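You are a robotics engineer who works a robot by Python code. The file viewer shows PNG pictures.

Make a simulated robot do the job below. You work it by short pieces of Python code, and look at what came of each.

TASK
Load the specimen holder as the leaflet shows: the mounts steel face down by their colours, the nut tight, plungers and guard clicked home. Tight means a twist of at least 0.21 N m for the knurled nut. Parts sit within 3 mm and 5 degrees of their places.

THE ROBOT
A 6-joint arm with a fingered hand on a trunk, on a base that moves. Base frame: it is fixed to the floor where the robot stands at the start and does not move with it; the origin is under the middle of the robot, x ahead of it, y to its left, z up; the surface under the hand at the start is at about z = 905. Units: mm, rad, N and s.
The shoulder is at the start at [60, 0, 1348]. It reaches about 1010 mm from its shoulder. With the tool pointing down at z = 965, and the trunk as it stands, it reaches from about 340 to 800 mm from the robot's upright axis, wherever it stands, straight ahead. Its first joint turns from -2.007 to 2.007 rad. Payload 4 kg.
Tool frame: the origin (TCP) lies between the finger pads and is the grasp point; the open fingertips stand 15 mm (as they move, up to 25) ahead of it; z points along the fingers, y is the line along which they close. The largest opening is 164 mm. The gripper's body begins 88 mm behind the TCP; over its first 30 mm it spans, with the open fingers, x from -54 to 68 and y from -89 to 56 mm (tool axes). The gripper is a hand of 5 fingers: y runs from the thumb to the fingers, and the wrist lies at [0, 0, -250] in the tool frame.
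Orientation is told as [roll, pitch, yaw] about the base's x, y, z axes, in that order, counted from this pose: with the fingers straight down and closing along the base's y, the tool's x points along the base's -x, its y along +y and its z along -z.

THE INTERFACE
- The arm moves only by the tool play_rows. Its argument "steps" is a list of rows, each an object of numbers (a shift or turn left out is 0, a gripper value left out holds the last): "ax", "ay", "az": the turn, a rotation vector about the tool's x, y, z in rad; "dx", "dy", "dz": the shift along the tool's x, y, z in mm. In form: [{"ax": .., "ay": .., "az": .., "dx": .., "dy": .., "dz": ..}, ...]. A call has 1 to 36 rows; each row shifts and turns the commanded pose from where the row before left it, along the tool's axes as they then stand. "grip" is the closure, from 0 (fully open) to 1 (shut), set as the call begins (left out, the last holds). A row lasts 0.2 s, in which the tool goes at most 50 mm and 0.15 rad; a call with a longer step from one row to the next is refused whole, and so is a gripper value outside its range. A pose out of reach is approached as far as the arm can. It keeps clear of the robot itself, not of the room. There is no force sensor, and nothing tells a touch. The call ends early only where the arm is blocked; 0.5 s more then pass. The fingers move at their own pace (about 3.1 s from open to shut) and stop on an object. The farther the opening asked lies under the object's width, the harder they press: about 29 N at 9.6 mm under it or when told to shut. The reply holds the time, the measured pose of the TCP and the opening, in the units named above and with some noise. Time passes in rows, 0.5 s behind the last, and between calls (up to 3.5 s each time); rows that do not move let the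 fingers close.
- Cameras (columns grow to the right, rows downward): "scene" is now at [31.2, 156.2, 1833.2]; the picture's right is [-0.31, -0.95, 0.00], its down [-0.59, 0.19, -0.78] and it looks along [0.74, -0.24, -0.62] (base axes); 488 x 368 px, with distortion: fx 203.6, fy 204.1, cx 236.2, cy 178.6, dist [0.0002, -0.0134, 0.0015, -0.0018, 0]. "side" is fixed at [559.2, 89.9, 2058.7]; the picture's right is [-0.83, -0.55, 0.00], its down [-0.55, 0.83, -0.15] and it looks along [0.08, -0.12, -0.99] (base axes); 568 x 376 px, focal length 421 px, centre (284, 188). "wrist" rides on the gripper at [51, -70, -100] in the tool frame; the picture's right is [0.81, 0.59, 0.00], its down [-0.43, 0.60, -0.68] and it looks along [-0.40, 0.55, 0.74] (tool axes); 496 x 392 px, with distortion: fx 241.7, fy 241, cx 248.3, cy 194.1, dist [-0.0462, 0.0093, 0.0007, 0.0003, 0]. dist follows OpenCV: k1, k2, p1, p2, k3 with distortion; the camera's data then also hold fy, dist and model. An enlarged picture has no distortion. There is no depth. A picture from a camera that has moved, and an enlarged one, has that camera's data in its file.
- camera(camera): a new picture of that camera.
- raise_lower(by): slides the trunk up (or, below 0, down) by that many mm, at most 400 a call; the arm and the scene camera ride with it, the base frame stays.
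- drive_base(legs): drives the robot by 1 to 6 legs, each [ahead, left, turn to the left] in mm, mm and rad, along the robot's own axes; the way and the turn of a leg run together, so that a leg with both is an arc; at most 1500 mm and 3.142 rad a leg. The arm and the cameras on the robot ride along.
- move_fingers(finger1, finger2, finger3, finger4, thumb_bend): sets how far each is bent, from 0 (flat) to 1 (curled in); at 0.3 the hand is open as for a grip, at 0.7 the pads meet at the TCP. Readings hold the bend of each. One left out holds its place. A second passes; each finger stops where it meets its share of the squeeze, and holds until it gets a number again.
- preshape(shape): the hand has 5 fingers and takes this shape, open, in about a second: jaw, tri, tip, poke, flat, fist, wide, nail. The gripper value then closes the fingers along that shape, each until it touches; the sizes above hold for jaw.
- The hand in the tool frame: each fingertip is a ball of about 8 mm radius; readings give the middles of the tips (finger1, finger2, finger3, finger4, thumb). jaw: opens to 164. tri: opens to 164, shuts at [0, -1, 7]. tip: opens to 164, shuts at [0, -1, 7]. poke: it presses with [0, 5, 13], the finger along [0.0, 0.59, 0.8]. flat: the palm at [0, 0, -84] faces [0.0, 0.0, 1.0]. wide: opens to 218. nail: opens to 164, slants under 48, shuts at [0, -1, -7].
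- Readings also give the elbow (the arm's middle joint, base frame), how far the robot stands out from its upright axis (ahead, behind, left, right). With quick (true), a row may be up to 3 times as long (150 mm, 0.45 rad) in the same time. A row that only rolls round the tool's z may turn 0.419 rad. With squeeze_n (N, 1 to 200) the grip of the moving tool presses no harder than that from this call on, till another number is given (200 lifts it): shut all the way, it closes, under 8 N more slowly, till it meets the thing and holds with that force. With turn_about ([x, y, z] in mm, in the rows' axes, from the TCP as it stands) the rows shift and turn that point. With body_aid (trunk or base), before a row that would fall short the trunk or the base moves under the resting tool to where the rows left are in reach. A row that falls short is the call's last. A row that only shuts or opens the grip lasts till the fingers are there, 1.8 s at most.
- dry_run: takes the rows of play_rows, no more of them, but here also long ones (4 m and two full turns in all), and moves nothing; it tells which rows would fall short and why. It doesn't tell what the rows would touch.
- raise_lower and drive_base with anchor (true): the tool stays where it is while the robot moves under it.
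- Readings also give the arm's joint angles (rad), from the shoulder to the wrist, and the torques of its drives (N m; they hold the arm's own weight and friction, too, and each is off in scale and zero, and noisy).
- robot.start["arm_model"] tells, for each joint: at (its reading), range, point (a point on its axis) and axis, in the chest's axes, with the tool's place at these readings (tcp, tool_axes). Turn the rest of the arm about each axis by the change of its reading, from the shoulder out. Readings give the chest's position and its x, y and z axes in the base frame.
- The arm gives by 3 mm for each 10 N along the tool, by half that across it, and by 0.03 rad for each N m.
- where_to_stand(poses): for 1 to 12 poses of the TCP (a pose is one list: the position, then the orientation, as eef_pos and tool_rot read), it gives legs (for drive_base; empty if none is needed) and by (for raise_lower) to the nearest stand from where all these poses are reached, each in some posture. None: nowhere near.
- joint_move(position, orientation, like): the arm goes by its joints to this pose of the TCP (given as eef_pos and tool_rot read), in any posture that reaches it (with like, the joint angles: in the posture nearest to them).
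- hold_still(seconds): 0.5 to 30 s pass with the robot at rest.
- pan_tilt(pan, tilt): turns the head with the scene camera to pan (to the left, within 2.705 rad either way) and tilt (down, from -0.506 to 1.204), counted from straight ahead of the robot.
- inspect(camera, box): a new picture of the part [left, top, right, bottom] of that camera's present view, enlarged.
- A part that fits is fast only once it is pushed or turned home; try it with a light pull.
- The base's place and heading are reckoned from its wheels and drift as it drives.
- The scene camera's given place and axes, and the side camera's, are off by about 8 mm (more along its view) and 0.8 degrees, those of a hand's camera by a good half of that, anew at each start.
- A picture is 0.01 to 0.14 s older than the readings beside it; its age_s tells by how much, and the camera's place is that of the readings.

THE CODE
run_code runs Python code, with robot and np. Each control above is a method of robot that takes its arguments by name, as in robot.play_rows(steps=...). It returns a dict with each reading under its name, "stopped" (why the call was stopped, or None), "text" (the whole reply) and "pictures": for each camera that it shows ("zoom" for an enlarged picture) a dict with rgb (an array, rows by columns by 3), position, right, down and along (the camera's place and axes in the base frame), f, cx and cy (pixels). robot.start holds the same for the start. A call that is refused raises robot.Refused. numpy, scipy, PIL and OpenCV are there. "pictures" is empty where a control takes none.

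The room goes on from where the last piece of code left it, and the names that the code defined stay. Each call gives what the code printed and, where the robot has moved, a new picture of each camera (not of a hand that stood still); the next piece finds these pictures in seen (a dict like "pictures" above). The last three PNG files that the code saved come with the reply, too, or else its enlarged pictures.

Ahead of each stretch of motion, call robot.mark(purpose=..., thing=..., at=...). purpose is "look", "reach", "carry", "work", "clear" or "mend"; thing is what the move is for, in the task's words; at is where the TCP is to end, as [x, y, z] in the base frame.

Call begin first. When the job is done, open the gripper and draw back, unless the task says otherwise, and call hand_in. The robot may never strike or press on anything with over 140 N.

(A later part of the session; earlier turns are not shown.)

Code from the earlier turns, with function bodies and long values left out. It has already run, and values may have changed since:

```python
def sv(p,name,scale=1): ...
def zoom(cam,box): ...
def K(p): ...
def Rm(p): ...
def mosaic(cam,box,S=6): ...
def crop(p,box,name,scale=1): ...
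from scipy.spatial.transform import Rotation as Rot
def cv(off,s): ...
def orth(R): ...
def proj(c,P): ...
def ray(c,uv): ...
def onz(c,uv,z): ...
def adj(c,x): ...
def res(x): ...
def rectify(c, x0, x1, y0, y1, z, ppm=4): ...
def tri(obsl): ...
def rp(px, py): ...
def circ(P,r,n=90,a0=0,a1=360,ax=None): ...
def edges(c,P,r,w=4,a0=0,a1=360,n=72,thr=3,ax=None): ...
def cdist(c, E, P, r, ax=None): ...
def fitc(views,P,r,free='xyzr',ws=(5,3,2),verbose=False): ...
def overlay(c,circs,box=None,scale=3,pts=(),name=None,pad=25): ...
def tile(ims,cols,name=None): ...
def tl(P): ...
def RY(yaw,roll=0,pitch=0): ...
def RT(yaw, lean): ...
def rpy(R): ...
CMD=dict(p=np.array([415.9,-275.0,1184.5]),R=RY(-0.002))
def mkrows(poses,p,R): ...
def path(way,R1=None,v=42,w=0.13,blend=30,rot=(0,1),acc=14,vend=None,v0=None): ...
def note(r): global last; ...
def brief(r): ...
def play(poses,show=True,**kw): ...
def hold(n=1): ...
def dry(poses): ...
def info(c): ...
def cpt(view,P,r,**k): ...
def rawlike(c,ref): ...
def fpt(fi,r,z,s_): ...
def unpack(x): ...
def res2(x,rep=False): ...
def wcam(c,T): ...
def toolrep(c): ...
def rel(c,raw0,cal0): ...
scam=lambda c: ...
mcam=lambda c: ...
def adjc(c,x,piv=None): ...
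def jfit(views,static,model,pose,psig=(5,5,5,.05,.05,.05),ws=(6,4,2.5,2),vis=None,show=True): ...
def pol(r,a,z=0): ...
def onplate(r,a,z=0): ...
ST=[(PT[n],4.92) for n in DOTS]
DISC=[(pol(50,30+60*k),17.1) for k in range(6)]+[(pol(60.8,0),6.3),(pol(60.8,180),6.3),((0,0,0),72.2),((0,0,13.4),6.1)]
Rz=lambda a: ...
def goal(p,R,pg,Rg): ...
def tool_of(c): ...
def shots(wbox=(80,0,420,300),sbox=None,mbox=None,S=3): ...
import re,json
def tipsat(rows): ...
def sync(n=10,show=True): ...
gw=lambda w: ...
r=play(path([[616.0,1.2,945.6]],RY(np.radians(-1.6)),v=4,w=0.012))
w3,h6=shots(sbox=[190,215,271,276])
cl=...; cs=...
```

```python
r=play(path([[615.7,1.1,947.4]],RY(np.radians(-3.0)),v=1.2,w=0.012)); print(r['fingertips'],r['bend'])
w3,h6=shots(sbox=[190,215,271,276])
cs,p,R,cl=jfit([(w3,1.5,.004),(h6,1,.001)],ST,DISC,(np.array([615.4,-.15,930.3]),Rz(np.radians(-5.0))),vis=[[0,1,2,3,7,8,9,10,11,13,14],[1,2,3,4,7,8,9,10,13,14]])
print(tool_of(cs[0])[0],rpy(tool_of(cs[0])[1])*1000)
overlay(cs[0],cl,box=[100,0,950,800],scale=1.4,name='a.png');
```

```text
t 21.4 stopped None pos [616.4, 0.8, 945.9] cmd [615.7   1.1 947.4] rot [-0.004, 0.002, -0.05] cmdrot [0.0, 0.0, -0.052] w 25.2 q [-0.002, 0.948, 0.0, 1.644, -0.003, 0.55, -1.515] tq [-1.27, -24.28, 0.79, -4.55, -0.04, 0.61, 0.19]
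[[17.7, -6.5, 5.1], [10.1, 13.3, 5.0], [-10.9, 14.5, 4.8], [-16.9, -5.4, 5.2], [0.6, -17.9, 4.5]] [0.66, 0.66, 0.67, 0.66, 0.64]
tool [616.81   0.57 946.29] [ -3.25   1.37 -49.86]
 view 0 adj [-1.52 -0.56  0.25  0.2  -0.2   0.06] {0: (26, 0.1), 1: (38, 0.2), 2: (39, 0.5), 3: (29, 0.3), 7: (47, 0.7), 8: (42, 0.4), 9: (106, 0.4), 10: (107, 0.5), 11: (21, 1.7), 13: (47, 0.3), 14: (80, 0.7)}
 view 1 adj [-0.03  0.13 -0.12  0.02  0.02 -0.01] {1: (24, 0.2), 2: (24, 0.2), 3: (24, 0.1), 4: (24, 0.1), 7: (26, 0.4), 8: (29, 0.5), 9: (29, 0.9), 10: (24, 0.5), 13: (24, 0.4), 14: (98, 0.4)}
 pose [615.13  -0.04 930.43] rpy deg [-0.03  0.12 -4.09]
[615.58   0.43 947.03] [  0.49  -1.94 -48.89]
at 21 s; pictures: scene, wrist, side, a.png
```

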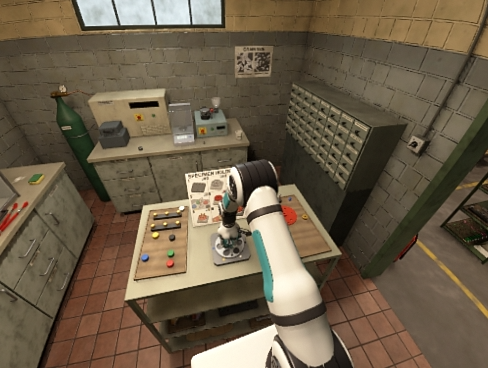

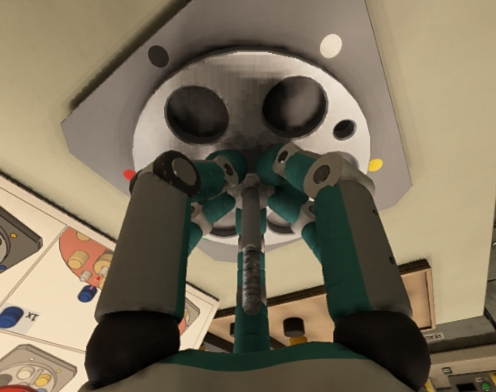

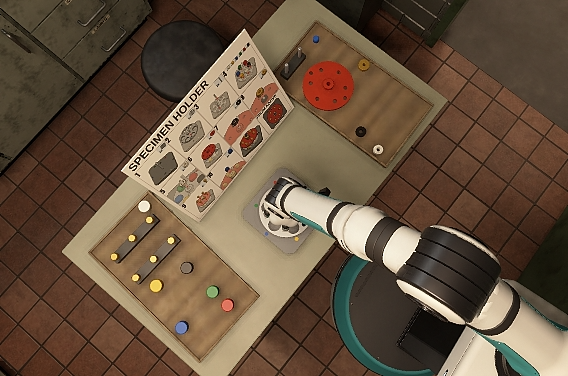

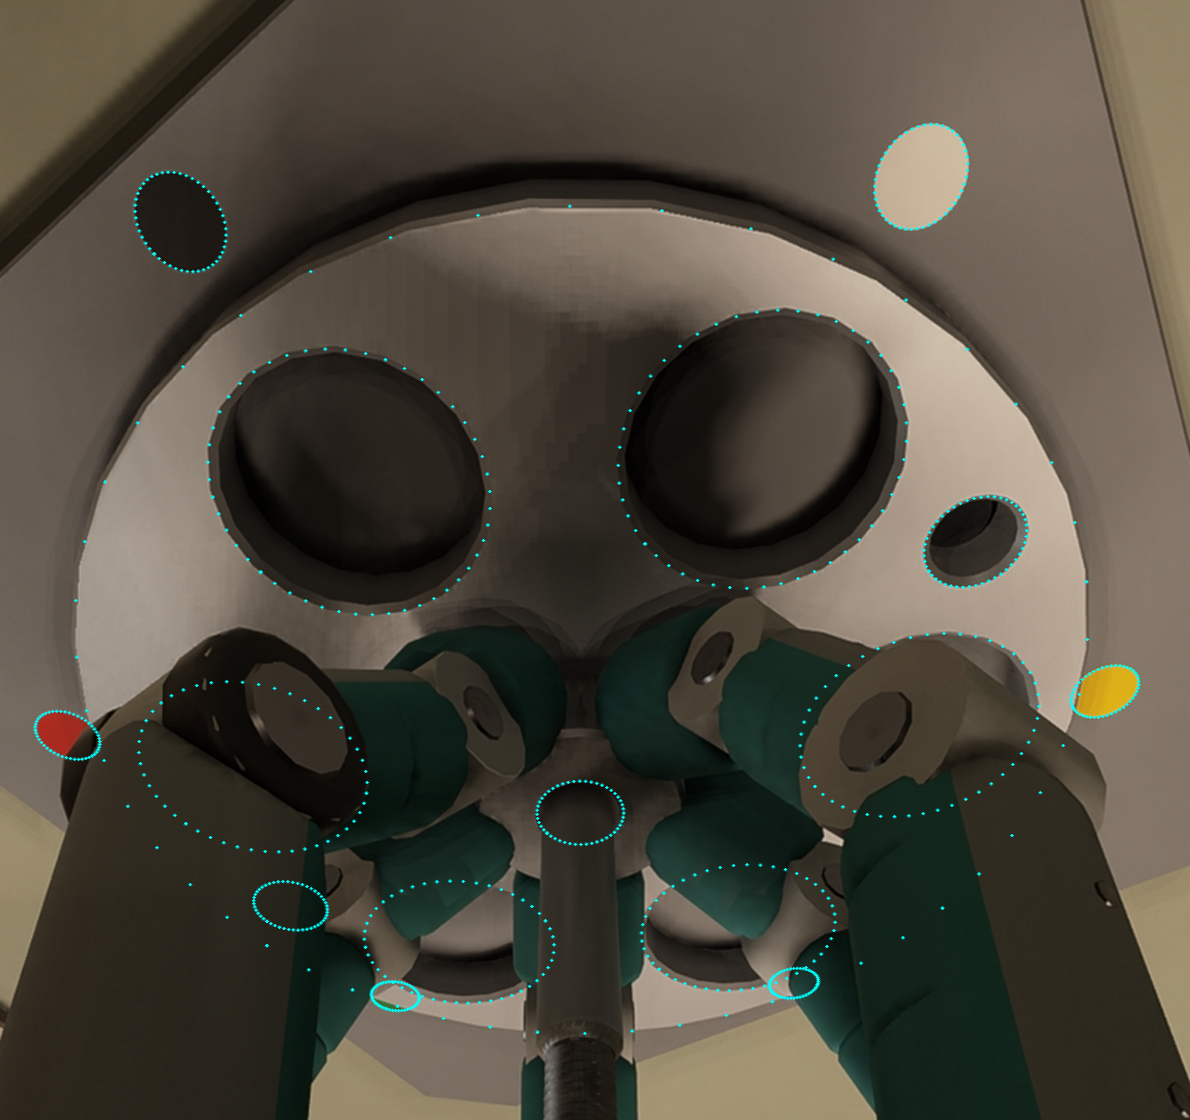

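```python
robot.mark(purpose='mend',thing='holder disc',at=[616,1,937])
up=np.array([615.8,1.0,953.]); 
ps=[(CMD['p']+(up-CMD['p'])*min(1,(k+1)/3)*(k>0),RY(np.radians(-3.0)*(1-max(0,k-1)/12))) for k in range(14)]
sp,sR=CMD['p'].copy(),CMD['R'].copy(); CMD['p'],CMD['R']=ps[-1]; ps+=path([[615.8,1.0,937.2]],RY(0),v=6,acc=3); CMD['p'],CMD['R']=sp,sR
r=play(ps,grip=gw(158),squeeze_n=20); print(r['fingertips'],r['bend'])
w3,h6=shots(wbox=(30,0,470,300),sbox=[190,215,271,276])
cs,p,R,cl=jfit([(w3,1.5,.004),(h6,1,.001)],ST,DISC,(np.array([615.2,-.1,930.4]),Rz(np.radians(-4.1))),vis=[[1,2,4,5,6,7,9,10,13,14],[1,2,3,4,7,8,9,10,13,14]])
print(tool_of(cs[0])[0],rpy(tool_of(cs[0])[1])*1000)
overlay(cs[0],cl,box=[0,0,1320,900],scale=1.1,name='a.png'); sv(cs[1],'b.png',3)
```

```text
t 28.0 stopped None pos [615.1, -0.4, 937.7] cmd [615.8   1.  937.2] rot [-0.001, 0.004, 0.0] cmdrot [0.0, 0.0, 0.0] w 158.7 q [0.0, 0.97, 0.0, 1.634, 0.003, 0.541, -1.574] tq [-0.86, -24.73, 0.84, -5.32, -0.12, -0.13, 0.14]
[[82.3, -26.5, 6.0], [50.9, 70.3, 7.2], [-51.1, 69.7, 8.2], [-83.0, -27.3, 7.2], [0.2, -86.6, 7.4]] [0.32, 0.31, 0.32, 0.31, 0.31]
tool [615.39  -0.4  937.71] [ 0.57  3.28 -0.19]
 view 0 adj [-1.27  1.1   0.53 -0.02 -0.24 -0.15] {1: (31, 0.2), 2: (41, 0.4), 4: (17, 1.6), 5: (15, 1.6), 6: (98, 0.4), 7: (101, 0.4), 9: (109, 0.6), 10: (100, 0.5), 13: (49, 0.4), 14: (92, 0.4)}
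 view 1 adj [-0.17  0.12 -0.13  0.01  0.01 -0.01] {1: (24, 0.2), 2: (15, 0.9), 3: (24, 0.1), 4: (24, 0.1), 7: (22, 0.6), 8: (29, 0.3), 9: (22, 0.4), 10: (23, 0.5), 13: (24, 0.4), 14: (96, 0.2)}
 pose [615.18  -0.11 930.43] rpy deg [-0.18 -0.15 -4.29]
[614.76   0.52 938.45] [ 0.31 -0.97 -2.83]
at 28 s; pictures: scene, wrist, side, a.png, b.png
```

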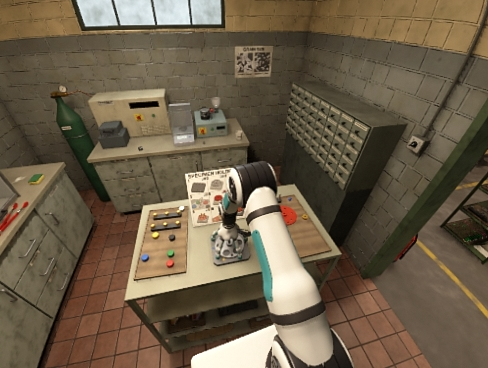

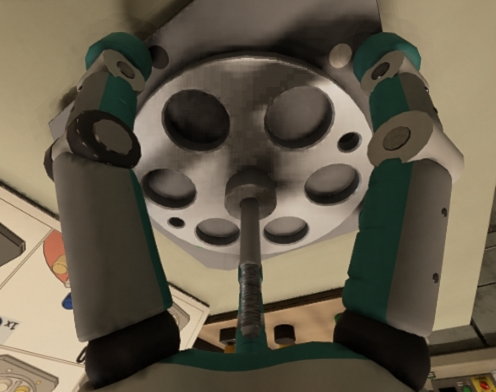

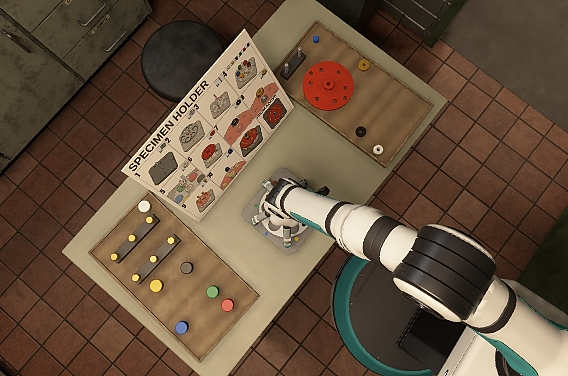

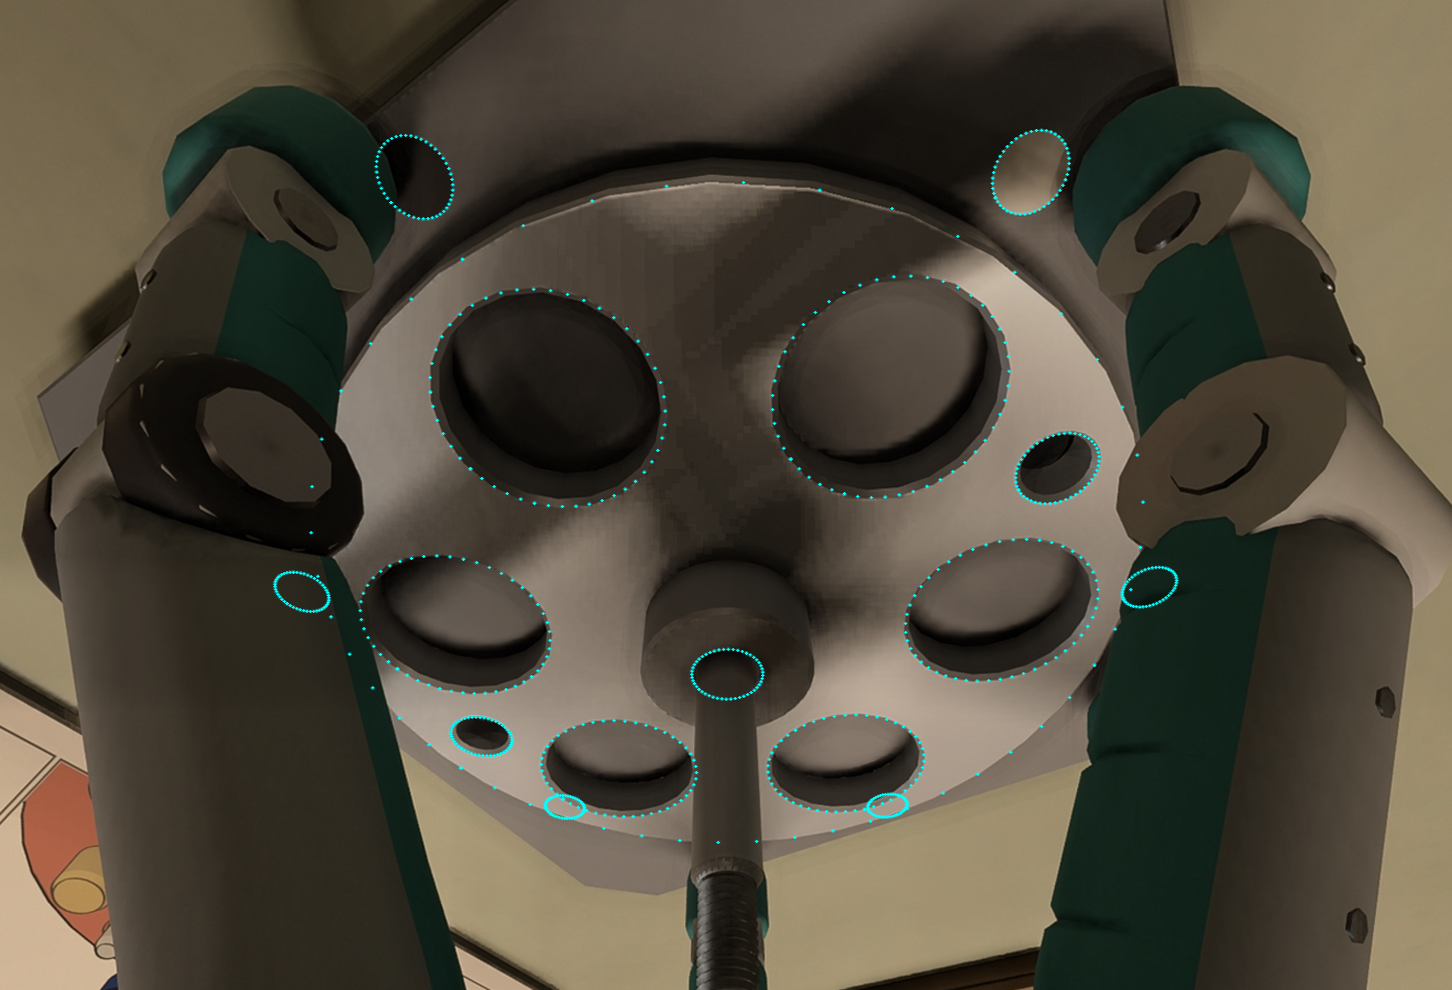

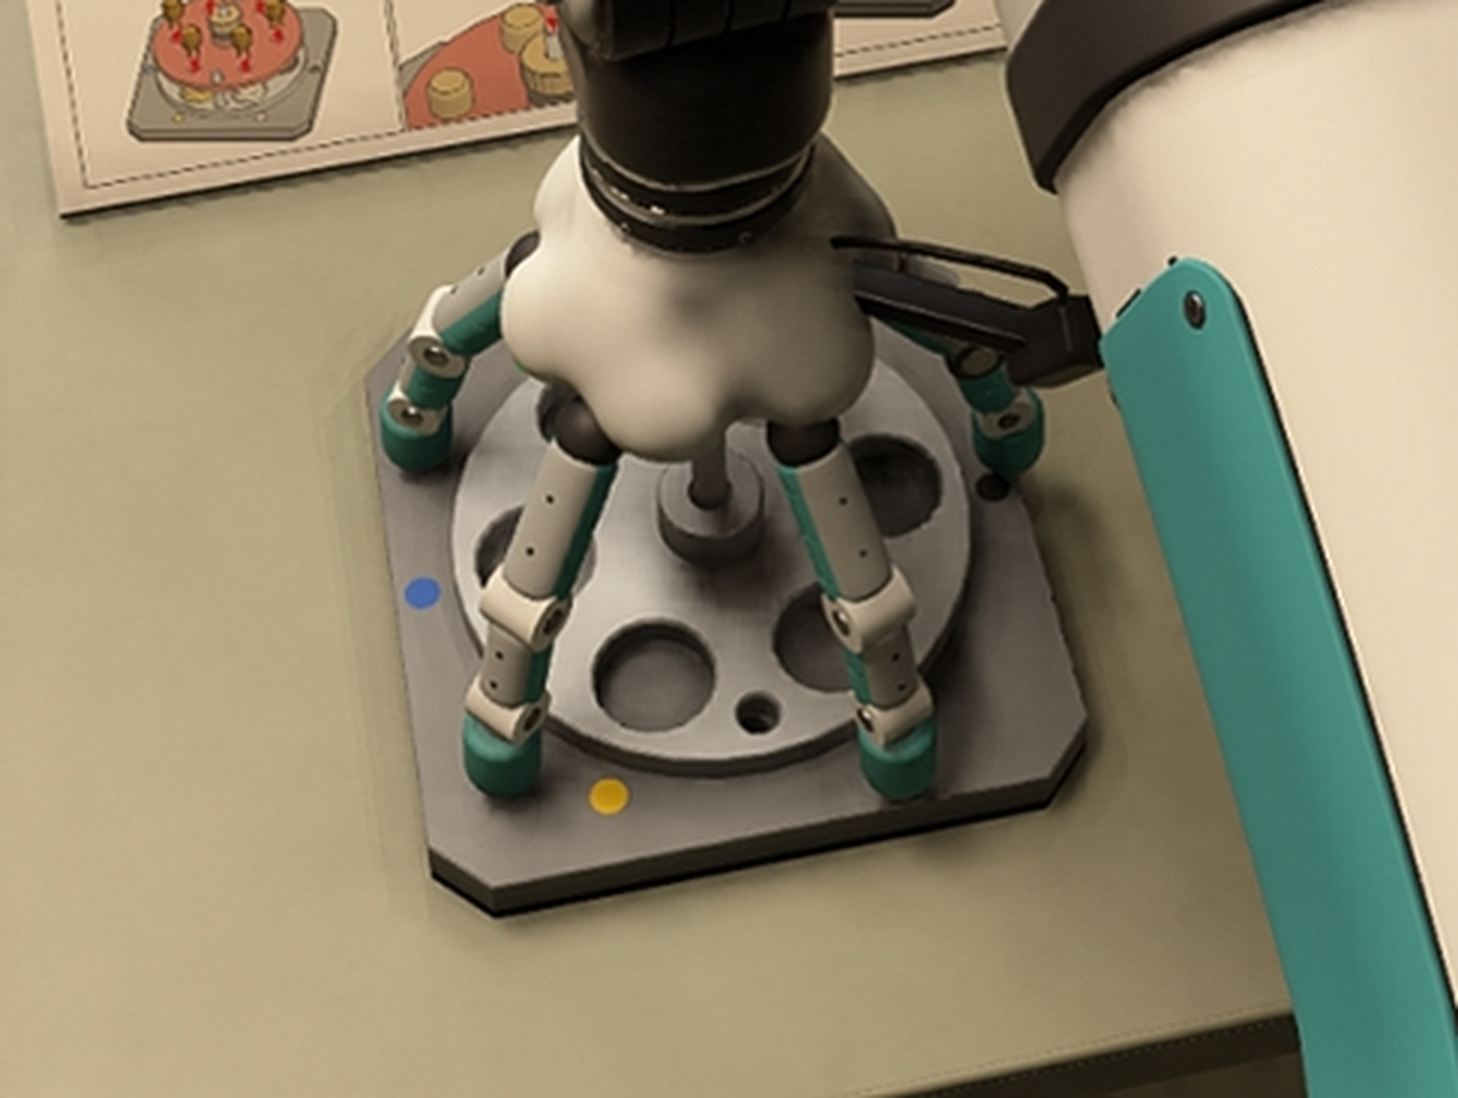

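```python
r=play(hold(1),grip=gw(130),squeeze_n=20); print(r['fingertips'],r['bend'])
r=play(path([CMD['p']],RY(np.radians(-1.9)),v=4,w=0.012)); print(r['fingertips'],r['bend'])
def discfit(y0):
    global cs,p,R,cl
    w3,h6=shots(wbox=(30,0,470,300),sbox=[190,215,271,276])
    cs,p,R,cl=jfit([(w3,1.5,.004),(h6,1,.001)],ST,DISC,(np.array([615.2,-.1,930.4]),Rz(np.radians(y0))),vis=[[1,2,6,7,8,9,10,11,12,13,14],[1,2,3,4,7,8,9,10,13,14]])
    print(tool_of(cs[0])[0],rpy(tool_of(cs[0])[1])*1000)
    overlay(cs[0],cl,box=[0,0,1320,900],scale=1.1,name='a.png'); sv(cs[1],'b.png',3)
discfit(-5.2)
```

```text
t 29.1 stopped None pos [616.5, 1.0, 937.0] cmd [615.8   1.  937.2] rot [-0.003, 0.004, 0.0] cmdrot [0.0, 0.0, 0.0] w 145.0 q [0.0, 0.969, 0.0, 1.634, 0.0, 0.541, -1.571] tq [-0.53, -24.2, 0.66, -4.55, -0.11, -0.06, 0.08]
[[73.9, -24.2, 8.2], [44.6, 62.1, 7.8], [-46.6, 62.6, 8.4], [-74.5, -23.1, 7.9], [0.2, -78.3, 8.1]] [0.36, 0.36, 0.36, 0.36, 0.35]
t 30.1 stopped None pos [616.8, 0.7, 936.6] cmd [615.8   1.  937.2] rot [0.0, 0.001, -0.027] cmdrot [0.0, 0.0, -0.033] w 137.7 q [0.0, 0.969, 0.0, 1.632, -0.002, 0.541, -1.543] tq [-0.17, -22.96, 0.79, -4.15, -0.08, 0.4, 0.19]
[[69.6, -24.7, 7.6], [42.4, 60.3, 8.3], [-45.2, 58.8, 8.5], [-72.3, -21.1, 8.3], [-0.4, -74.7, 8.3]] [0.38, 0.38, 0.38, 0.37, 0.37]
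tool [615.79   0.52 938.04] [  0.64   1.59 -27.86]
 view 0 adj [-0.69  0.34  0.76 -0.22 -0.04 -0.08] {1: (21, 0.1), 2: (34, 0.3), 6: (89, 0.3), 7: (101, 0.4), 8: (118, 0.4), 9: (98, 0.6), 10: (85, 0.6), 11: (116, 0.4), 12: (38, 0.3), 13: (46, 0.3), 14: (67, 0.3)}
 view 1 adj [-0.2   0.23 -0.15  0.01  0.01 -0.01] {1: (14, 0.2), 2: (20, 0.3), 3: (24, 0.1), 4: (24, 0.1), 7: (20, 0.4), 8: (29, 0.2), 9: (19, 0.7), 10: (23, 0.5), 13: (24, 0.3), 14: (89, 0.3)}
 pose [615.3   -0.25 930.26] rpy deg [-0.2   0.04 -3.52]
[615.27   0.38 938.54] [ -3.21   0.8  -29.2 ]
at 30 s; pictures: scene, wrist, side, a.png, b.png
```

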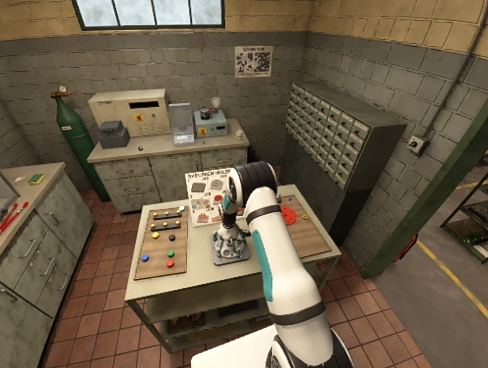

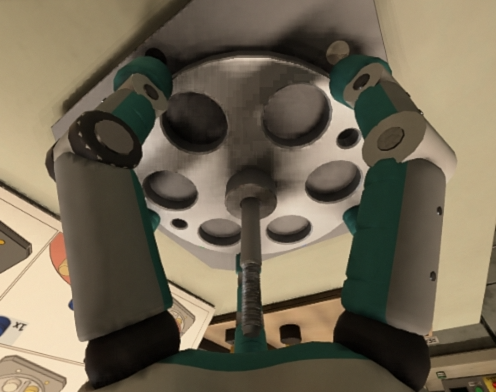

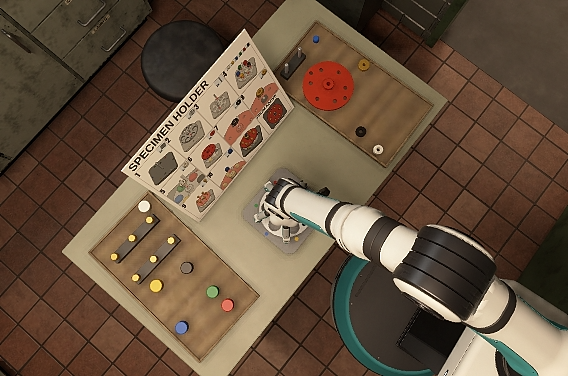

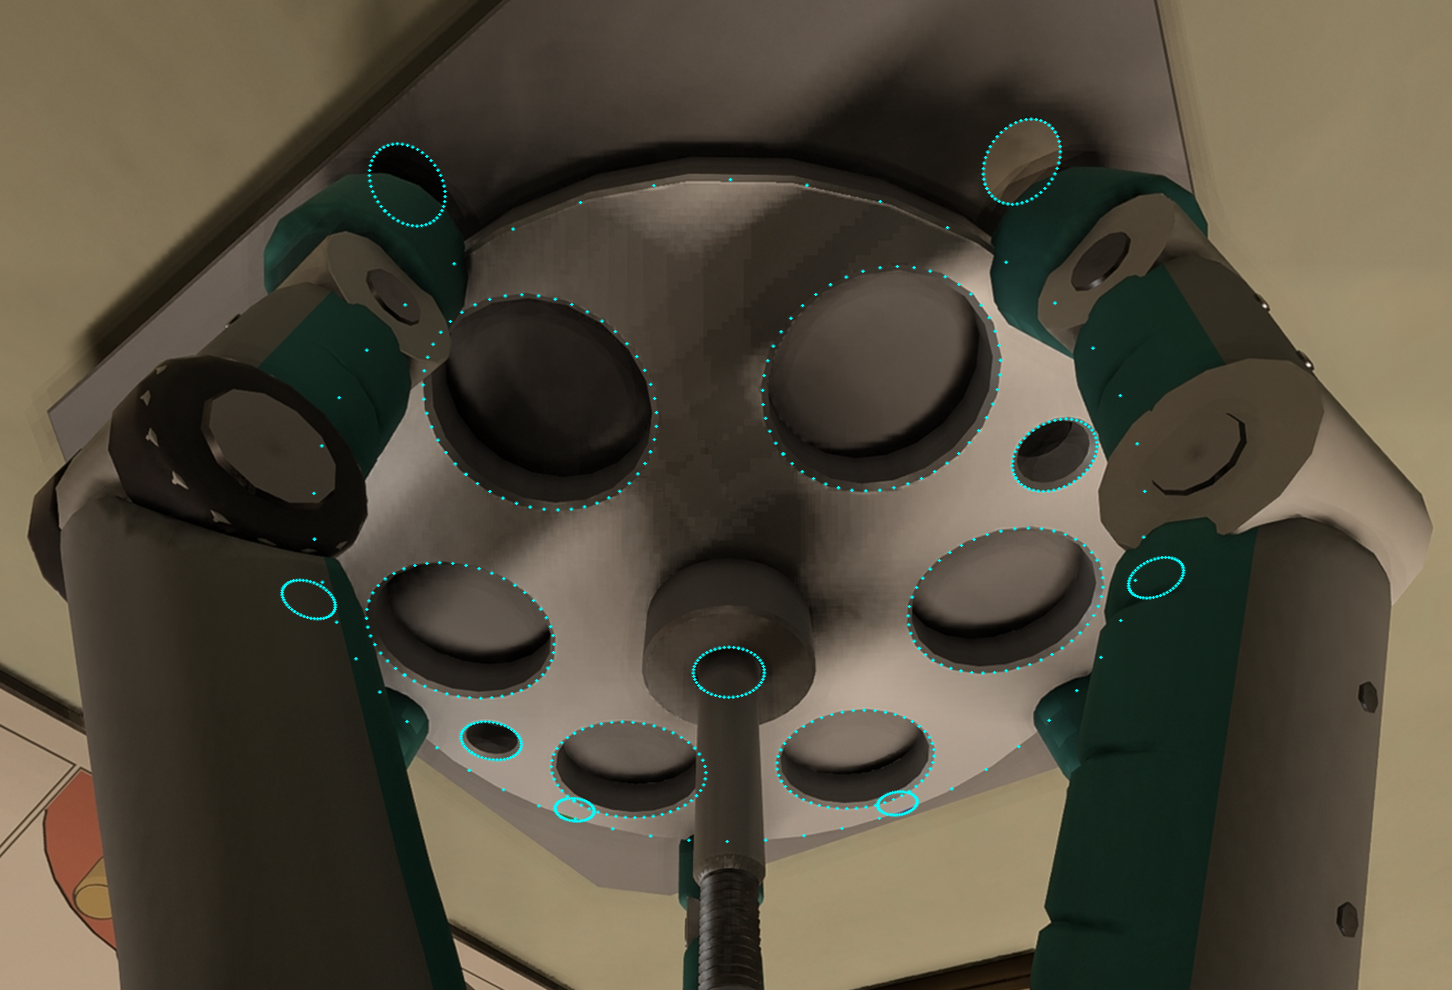

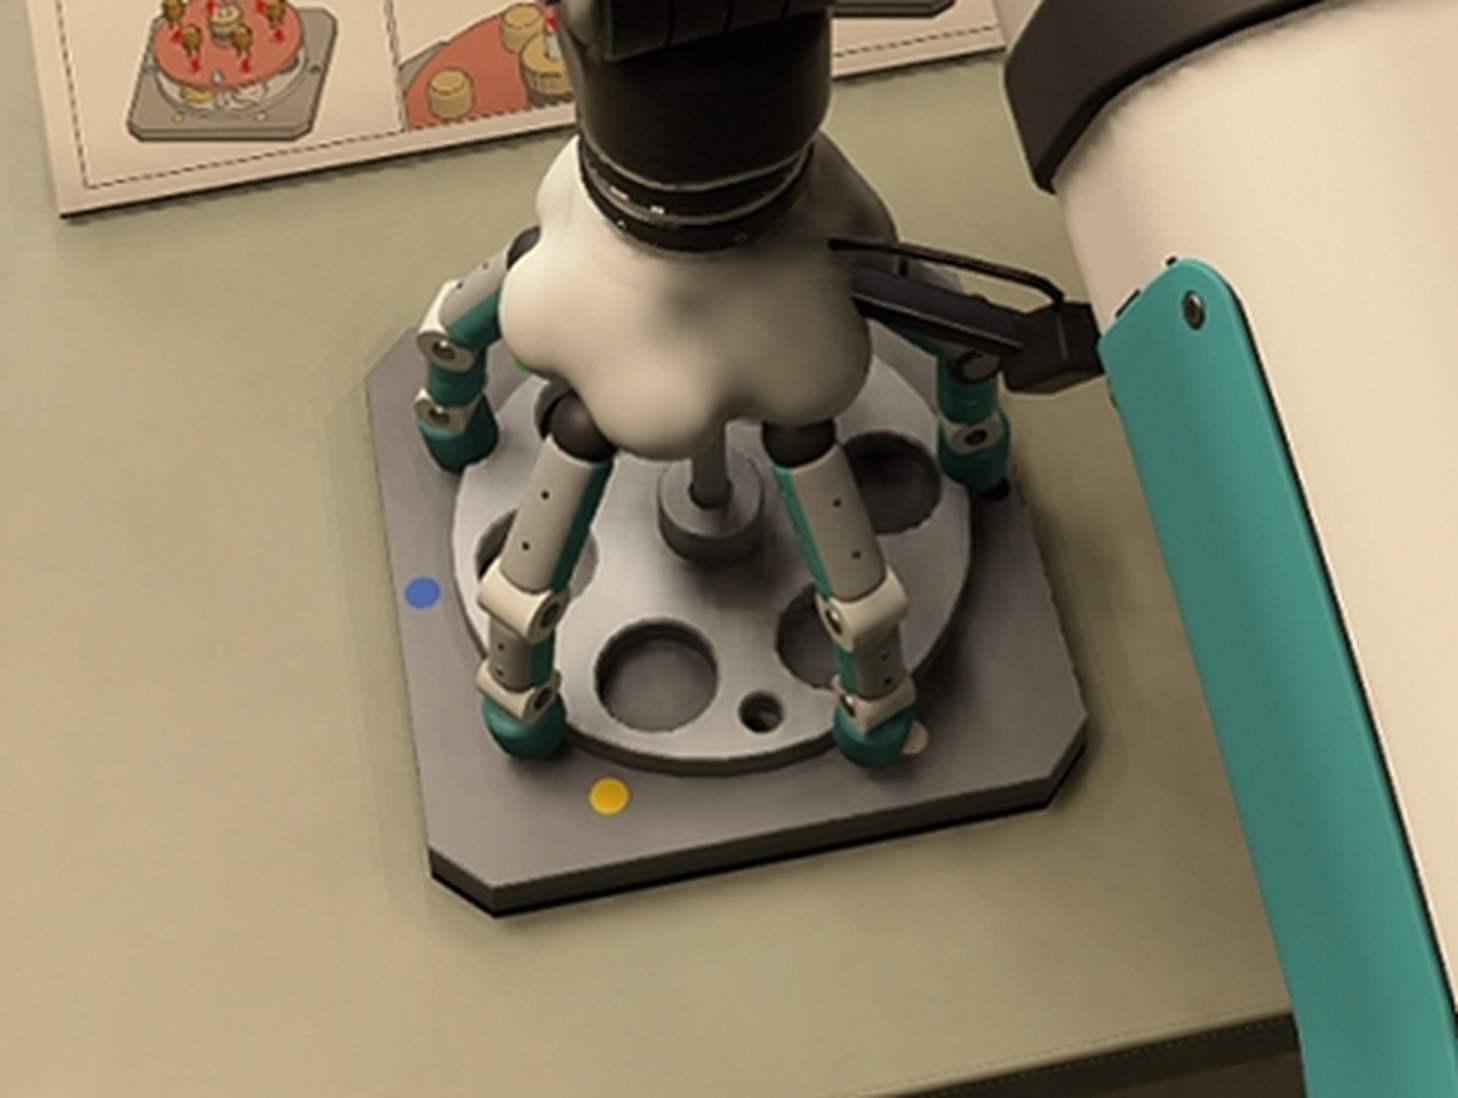

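```python
r=play(path([CMD['p']],RY(np.radians(-4.2)),v=4,w=0.012)); print(r['fingertips'],r['bend'])
discfit(-5.2)
```

```text
t 31.3 stopped None pos [616.4, -0.5, 937.1] cmd [615.8   1.  937.2] rot [0.001, 0.001, -0.069] cmdrot [0.0, 0.0, -0.073] w 132.7 q [0.0, 0.969, 0.0, 1.634, 0.0, 0.538, -1.503] tq [-0.57, -23.66, 0.86, -4.64, -0.12, 0.4, 0.33]
[[71.0, -25.9, 5.3], [42.5, 60.6, 6.0], [-44.7, 59.2, 6.7], [-71.8, -20.8, 6.1], [-0.2, -75.4, 7.3]] [0.37, 0.38, 0.38, 0.37, 0.38]
tool [616.24  -0.39 937.89] [  0.14   1.26 -68.51]
 view 0 adj [-1.36  1.18 -0.15 -0.11 -0.09 -0.16] {1: (18, 0.2), 2: (42, 0.4), 6: (86, 0.4), 7: (100, 0.4), 8: (118, 0.5), 9: (97, 0.6), 10: (100, 0.6), 11: (117, 0.4), 12: (38, 0.3), 13: (50, 0.3), 14: (71, 0.4)}
 view 1 adj [ 0.04  0.12 -0.46  0.01  0.01 -0.01] {1: (14, 0.2), 2: (18, 0.1), 3: (24, 0.1), 4: (24, 0.1), 7: (19, 0.2), 8: (29, 0.3), 9: (20, 0.7), 10: (24, 0.5), 13: (24, 0.4), 14: (83, 0.2)}
 pose [615.18  -0.01 930.2 ] rpy deg [-0.22 -0.05 -5.37]
[615.25   0.42 937.69] [ -1.64  -0.45 -71.27]
at 31 s; pictures: scene, wrist, side, a.png, b.png
```

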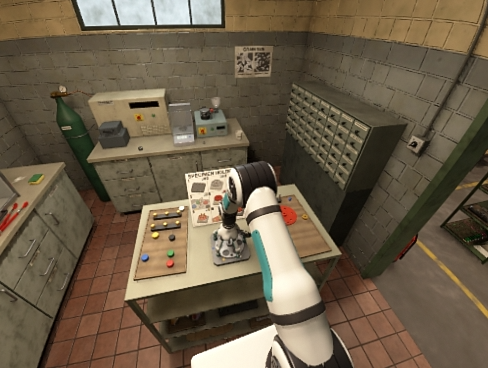

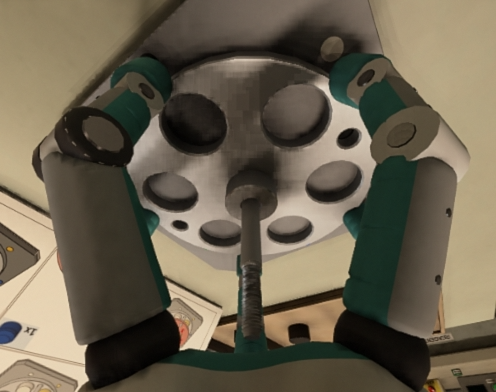

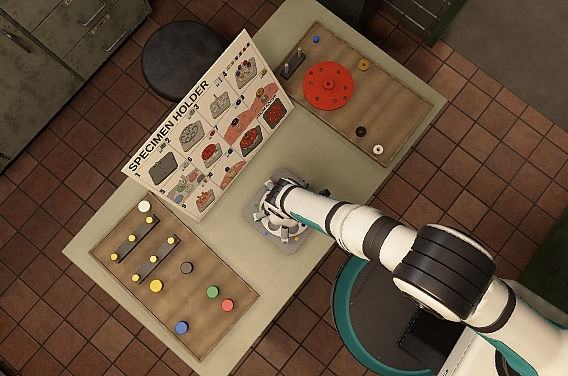

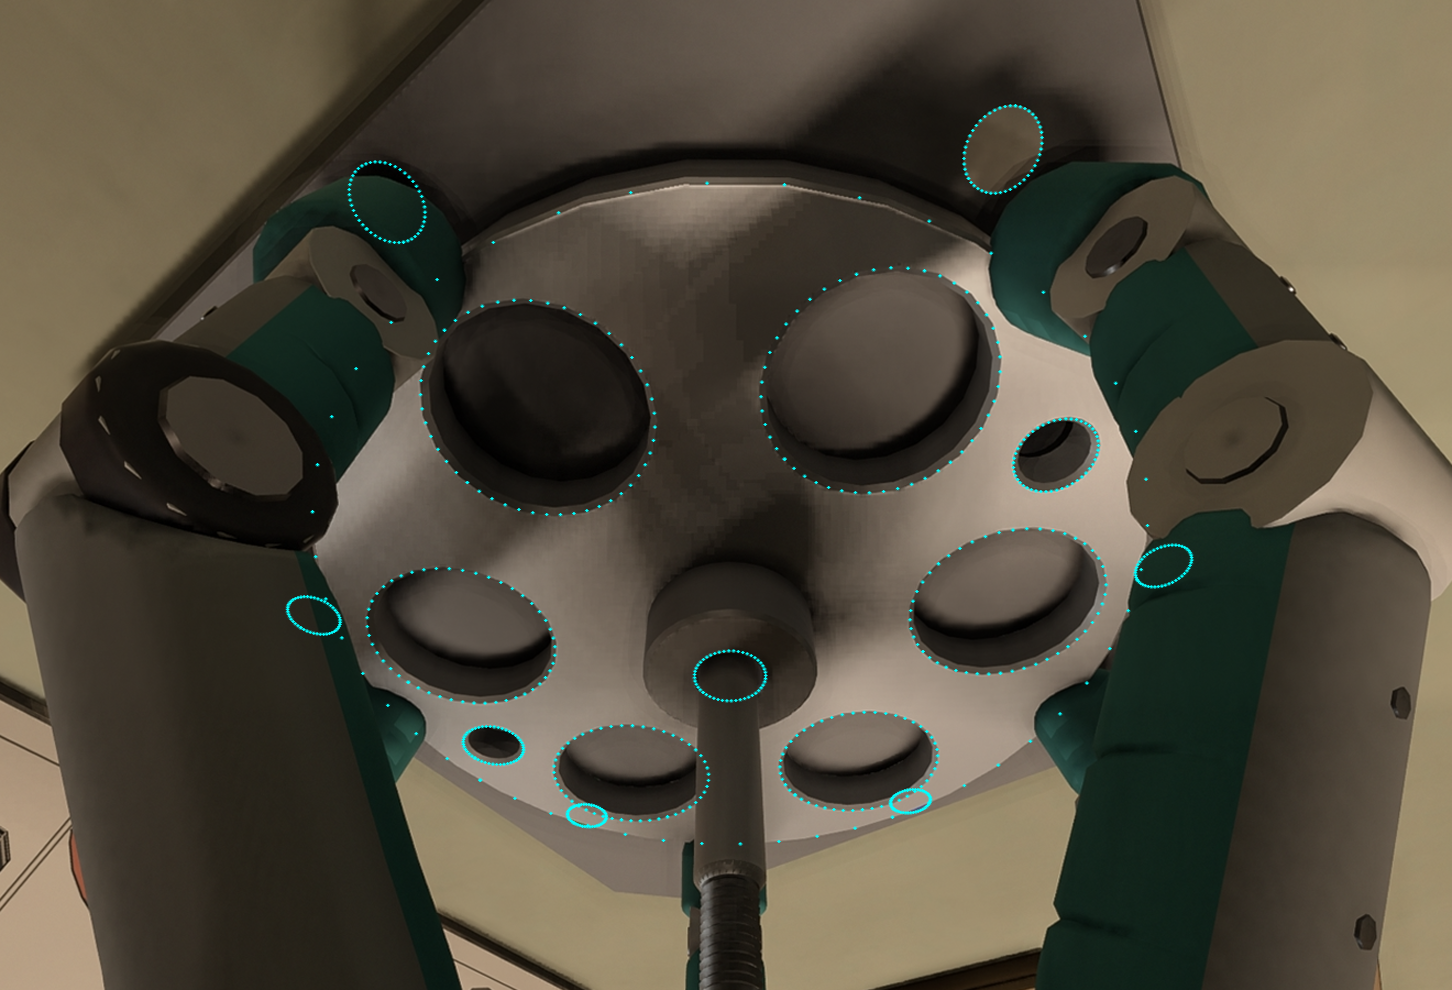

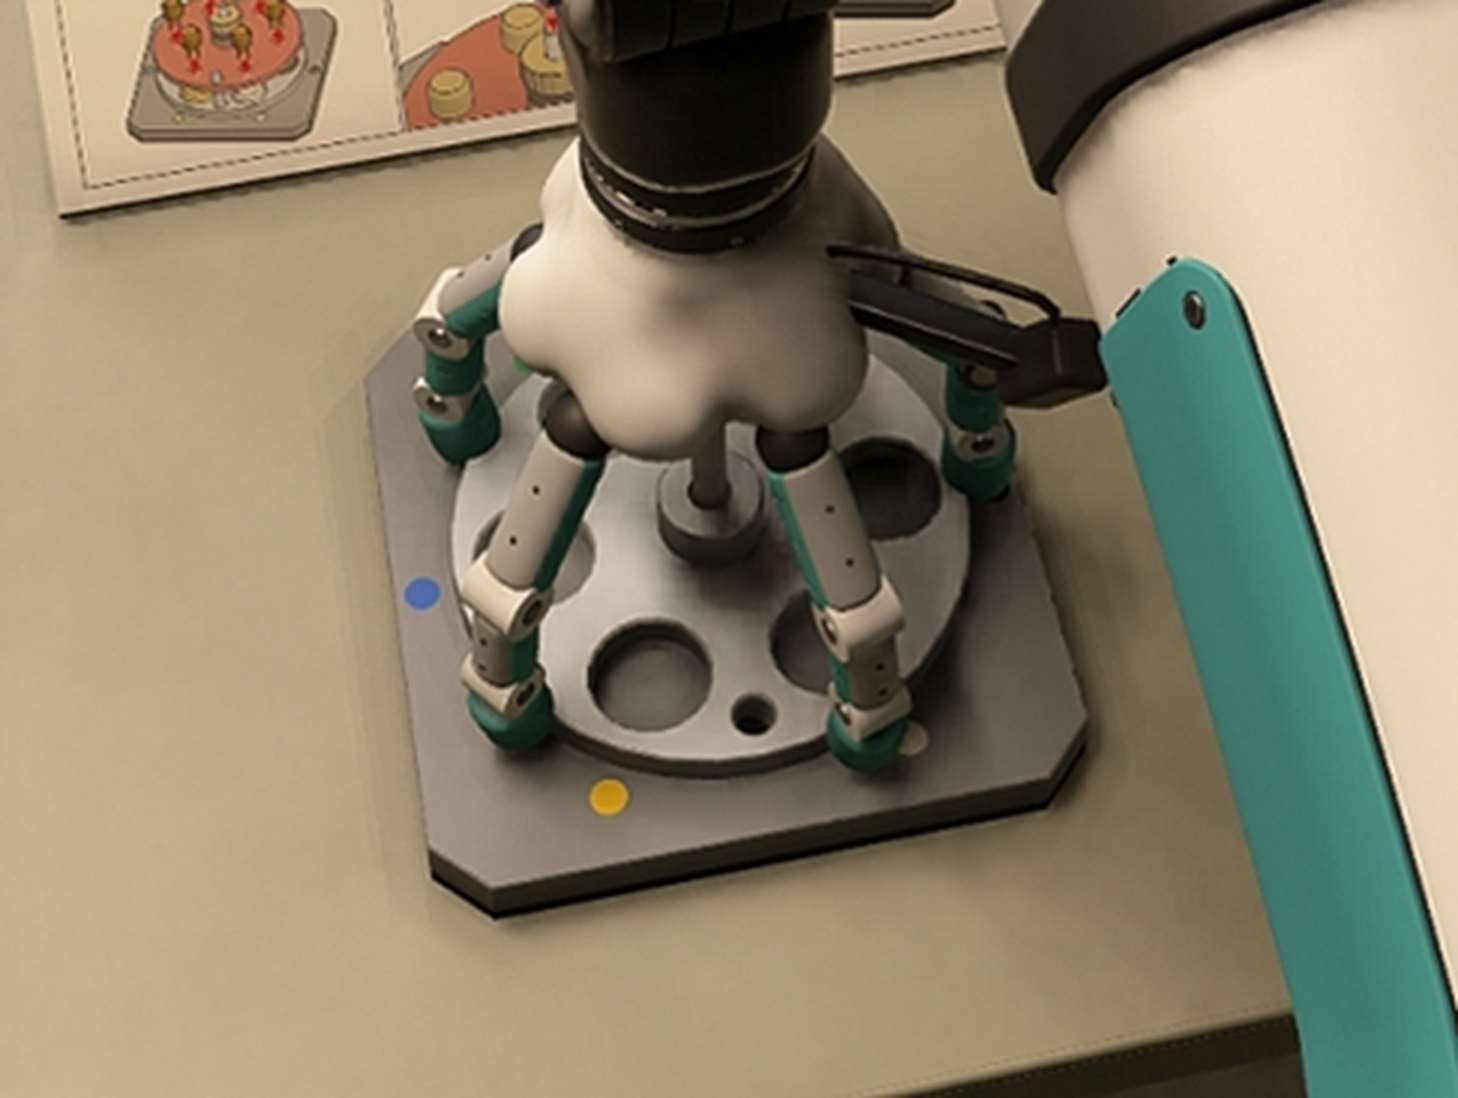

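```python
r=play(path([CMD['p']],RY(np.radians(-4.55)),v=4,w=0.012))
robot.mark(purpose='clear',thing='holder disc',at=[616,1,937])
r=play(hold(1),grip=gw(160)); print(r['fingertips'],r['bend'])
discfit(-5.6)
```

```text
t 32.0 stopped None pos [616.5, -0.4, 937.1] cmd [615.8   1.  937.2] rot [-0.001, 0.003, -0.074] cmdrot [0.0, 0.0, -0.079] w 132.6 q [0.0, 0.97, 0.0, 1.632, -0.002, 0.541, -1.496] tq [-0.85, -24.01, 0.69, -4.49, -0.01, 0.33, 0.34]
t 33.5 stopped None pos [616.1, -0.3, 937.1] cmd [615.8   1.  937.2] rot [-0.001, 0.003, -0.076] cmdrot [0.0, 0.0, -0.079] w 159.2 q [0.0, 0.97, 0.0, 1.632, -0.002, 0.541, -1.492] tq [-0.78, -24.76, 0.86, -5.34, -0.15, -0.04, 0.09]
[[84.6, -27.7, 6.8], [50.8, 71.6, 6.8], [-51.5, 71.0, 5.6], [-84.8, -27.0, 7.4], [0.1, -87.3, 6.8]] [0.31, 0.31, 0.31, 0.31, 0.31]
tool [616.1   -0.02 937.95] [ -0.84   2.95 -76.2 ]
 view 0 adj [-1.46  0.97 -0.18 -0.13 -0.05 -0.21] {1: (29, 0.3), 2: (42, 0.5), 6: (91, 0.4), 7: (102, 0.4), 8: (119, 0.4), 9: (97, 0.6), 10: (100, 0.5), 11: (115, 0.5), 12: (37, 0.3), 13: (50, 0.3), 14: (90, 0.4)}
 view 1 adj [ 0.13  0.12 -0.42  0.01  0.02 -0.02] {1: (18, 0.2), 2: (20, 0.7), 3: (24, 0.1), 4: (24, 0.1), 7: (18, 0.3), 8: (29, 0.3), 9: (20, 0.5), 10: (23, 0.4), 13: (24, 0.5), 14: (95, 0.2)}
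 pose [615.21  -0.02 930.14] rpy deg [-0.21  0.04 -5.54]
[615.01   0.49 937.66] [ -2.99   1.97 -79.92]
at 34 s; pictures: scene, wrist, side, a.png, b.png
```

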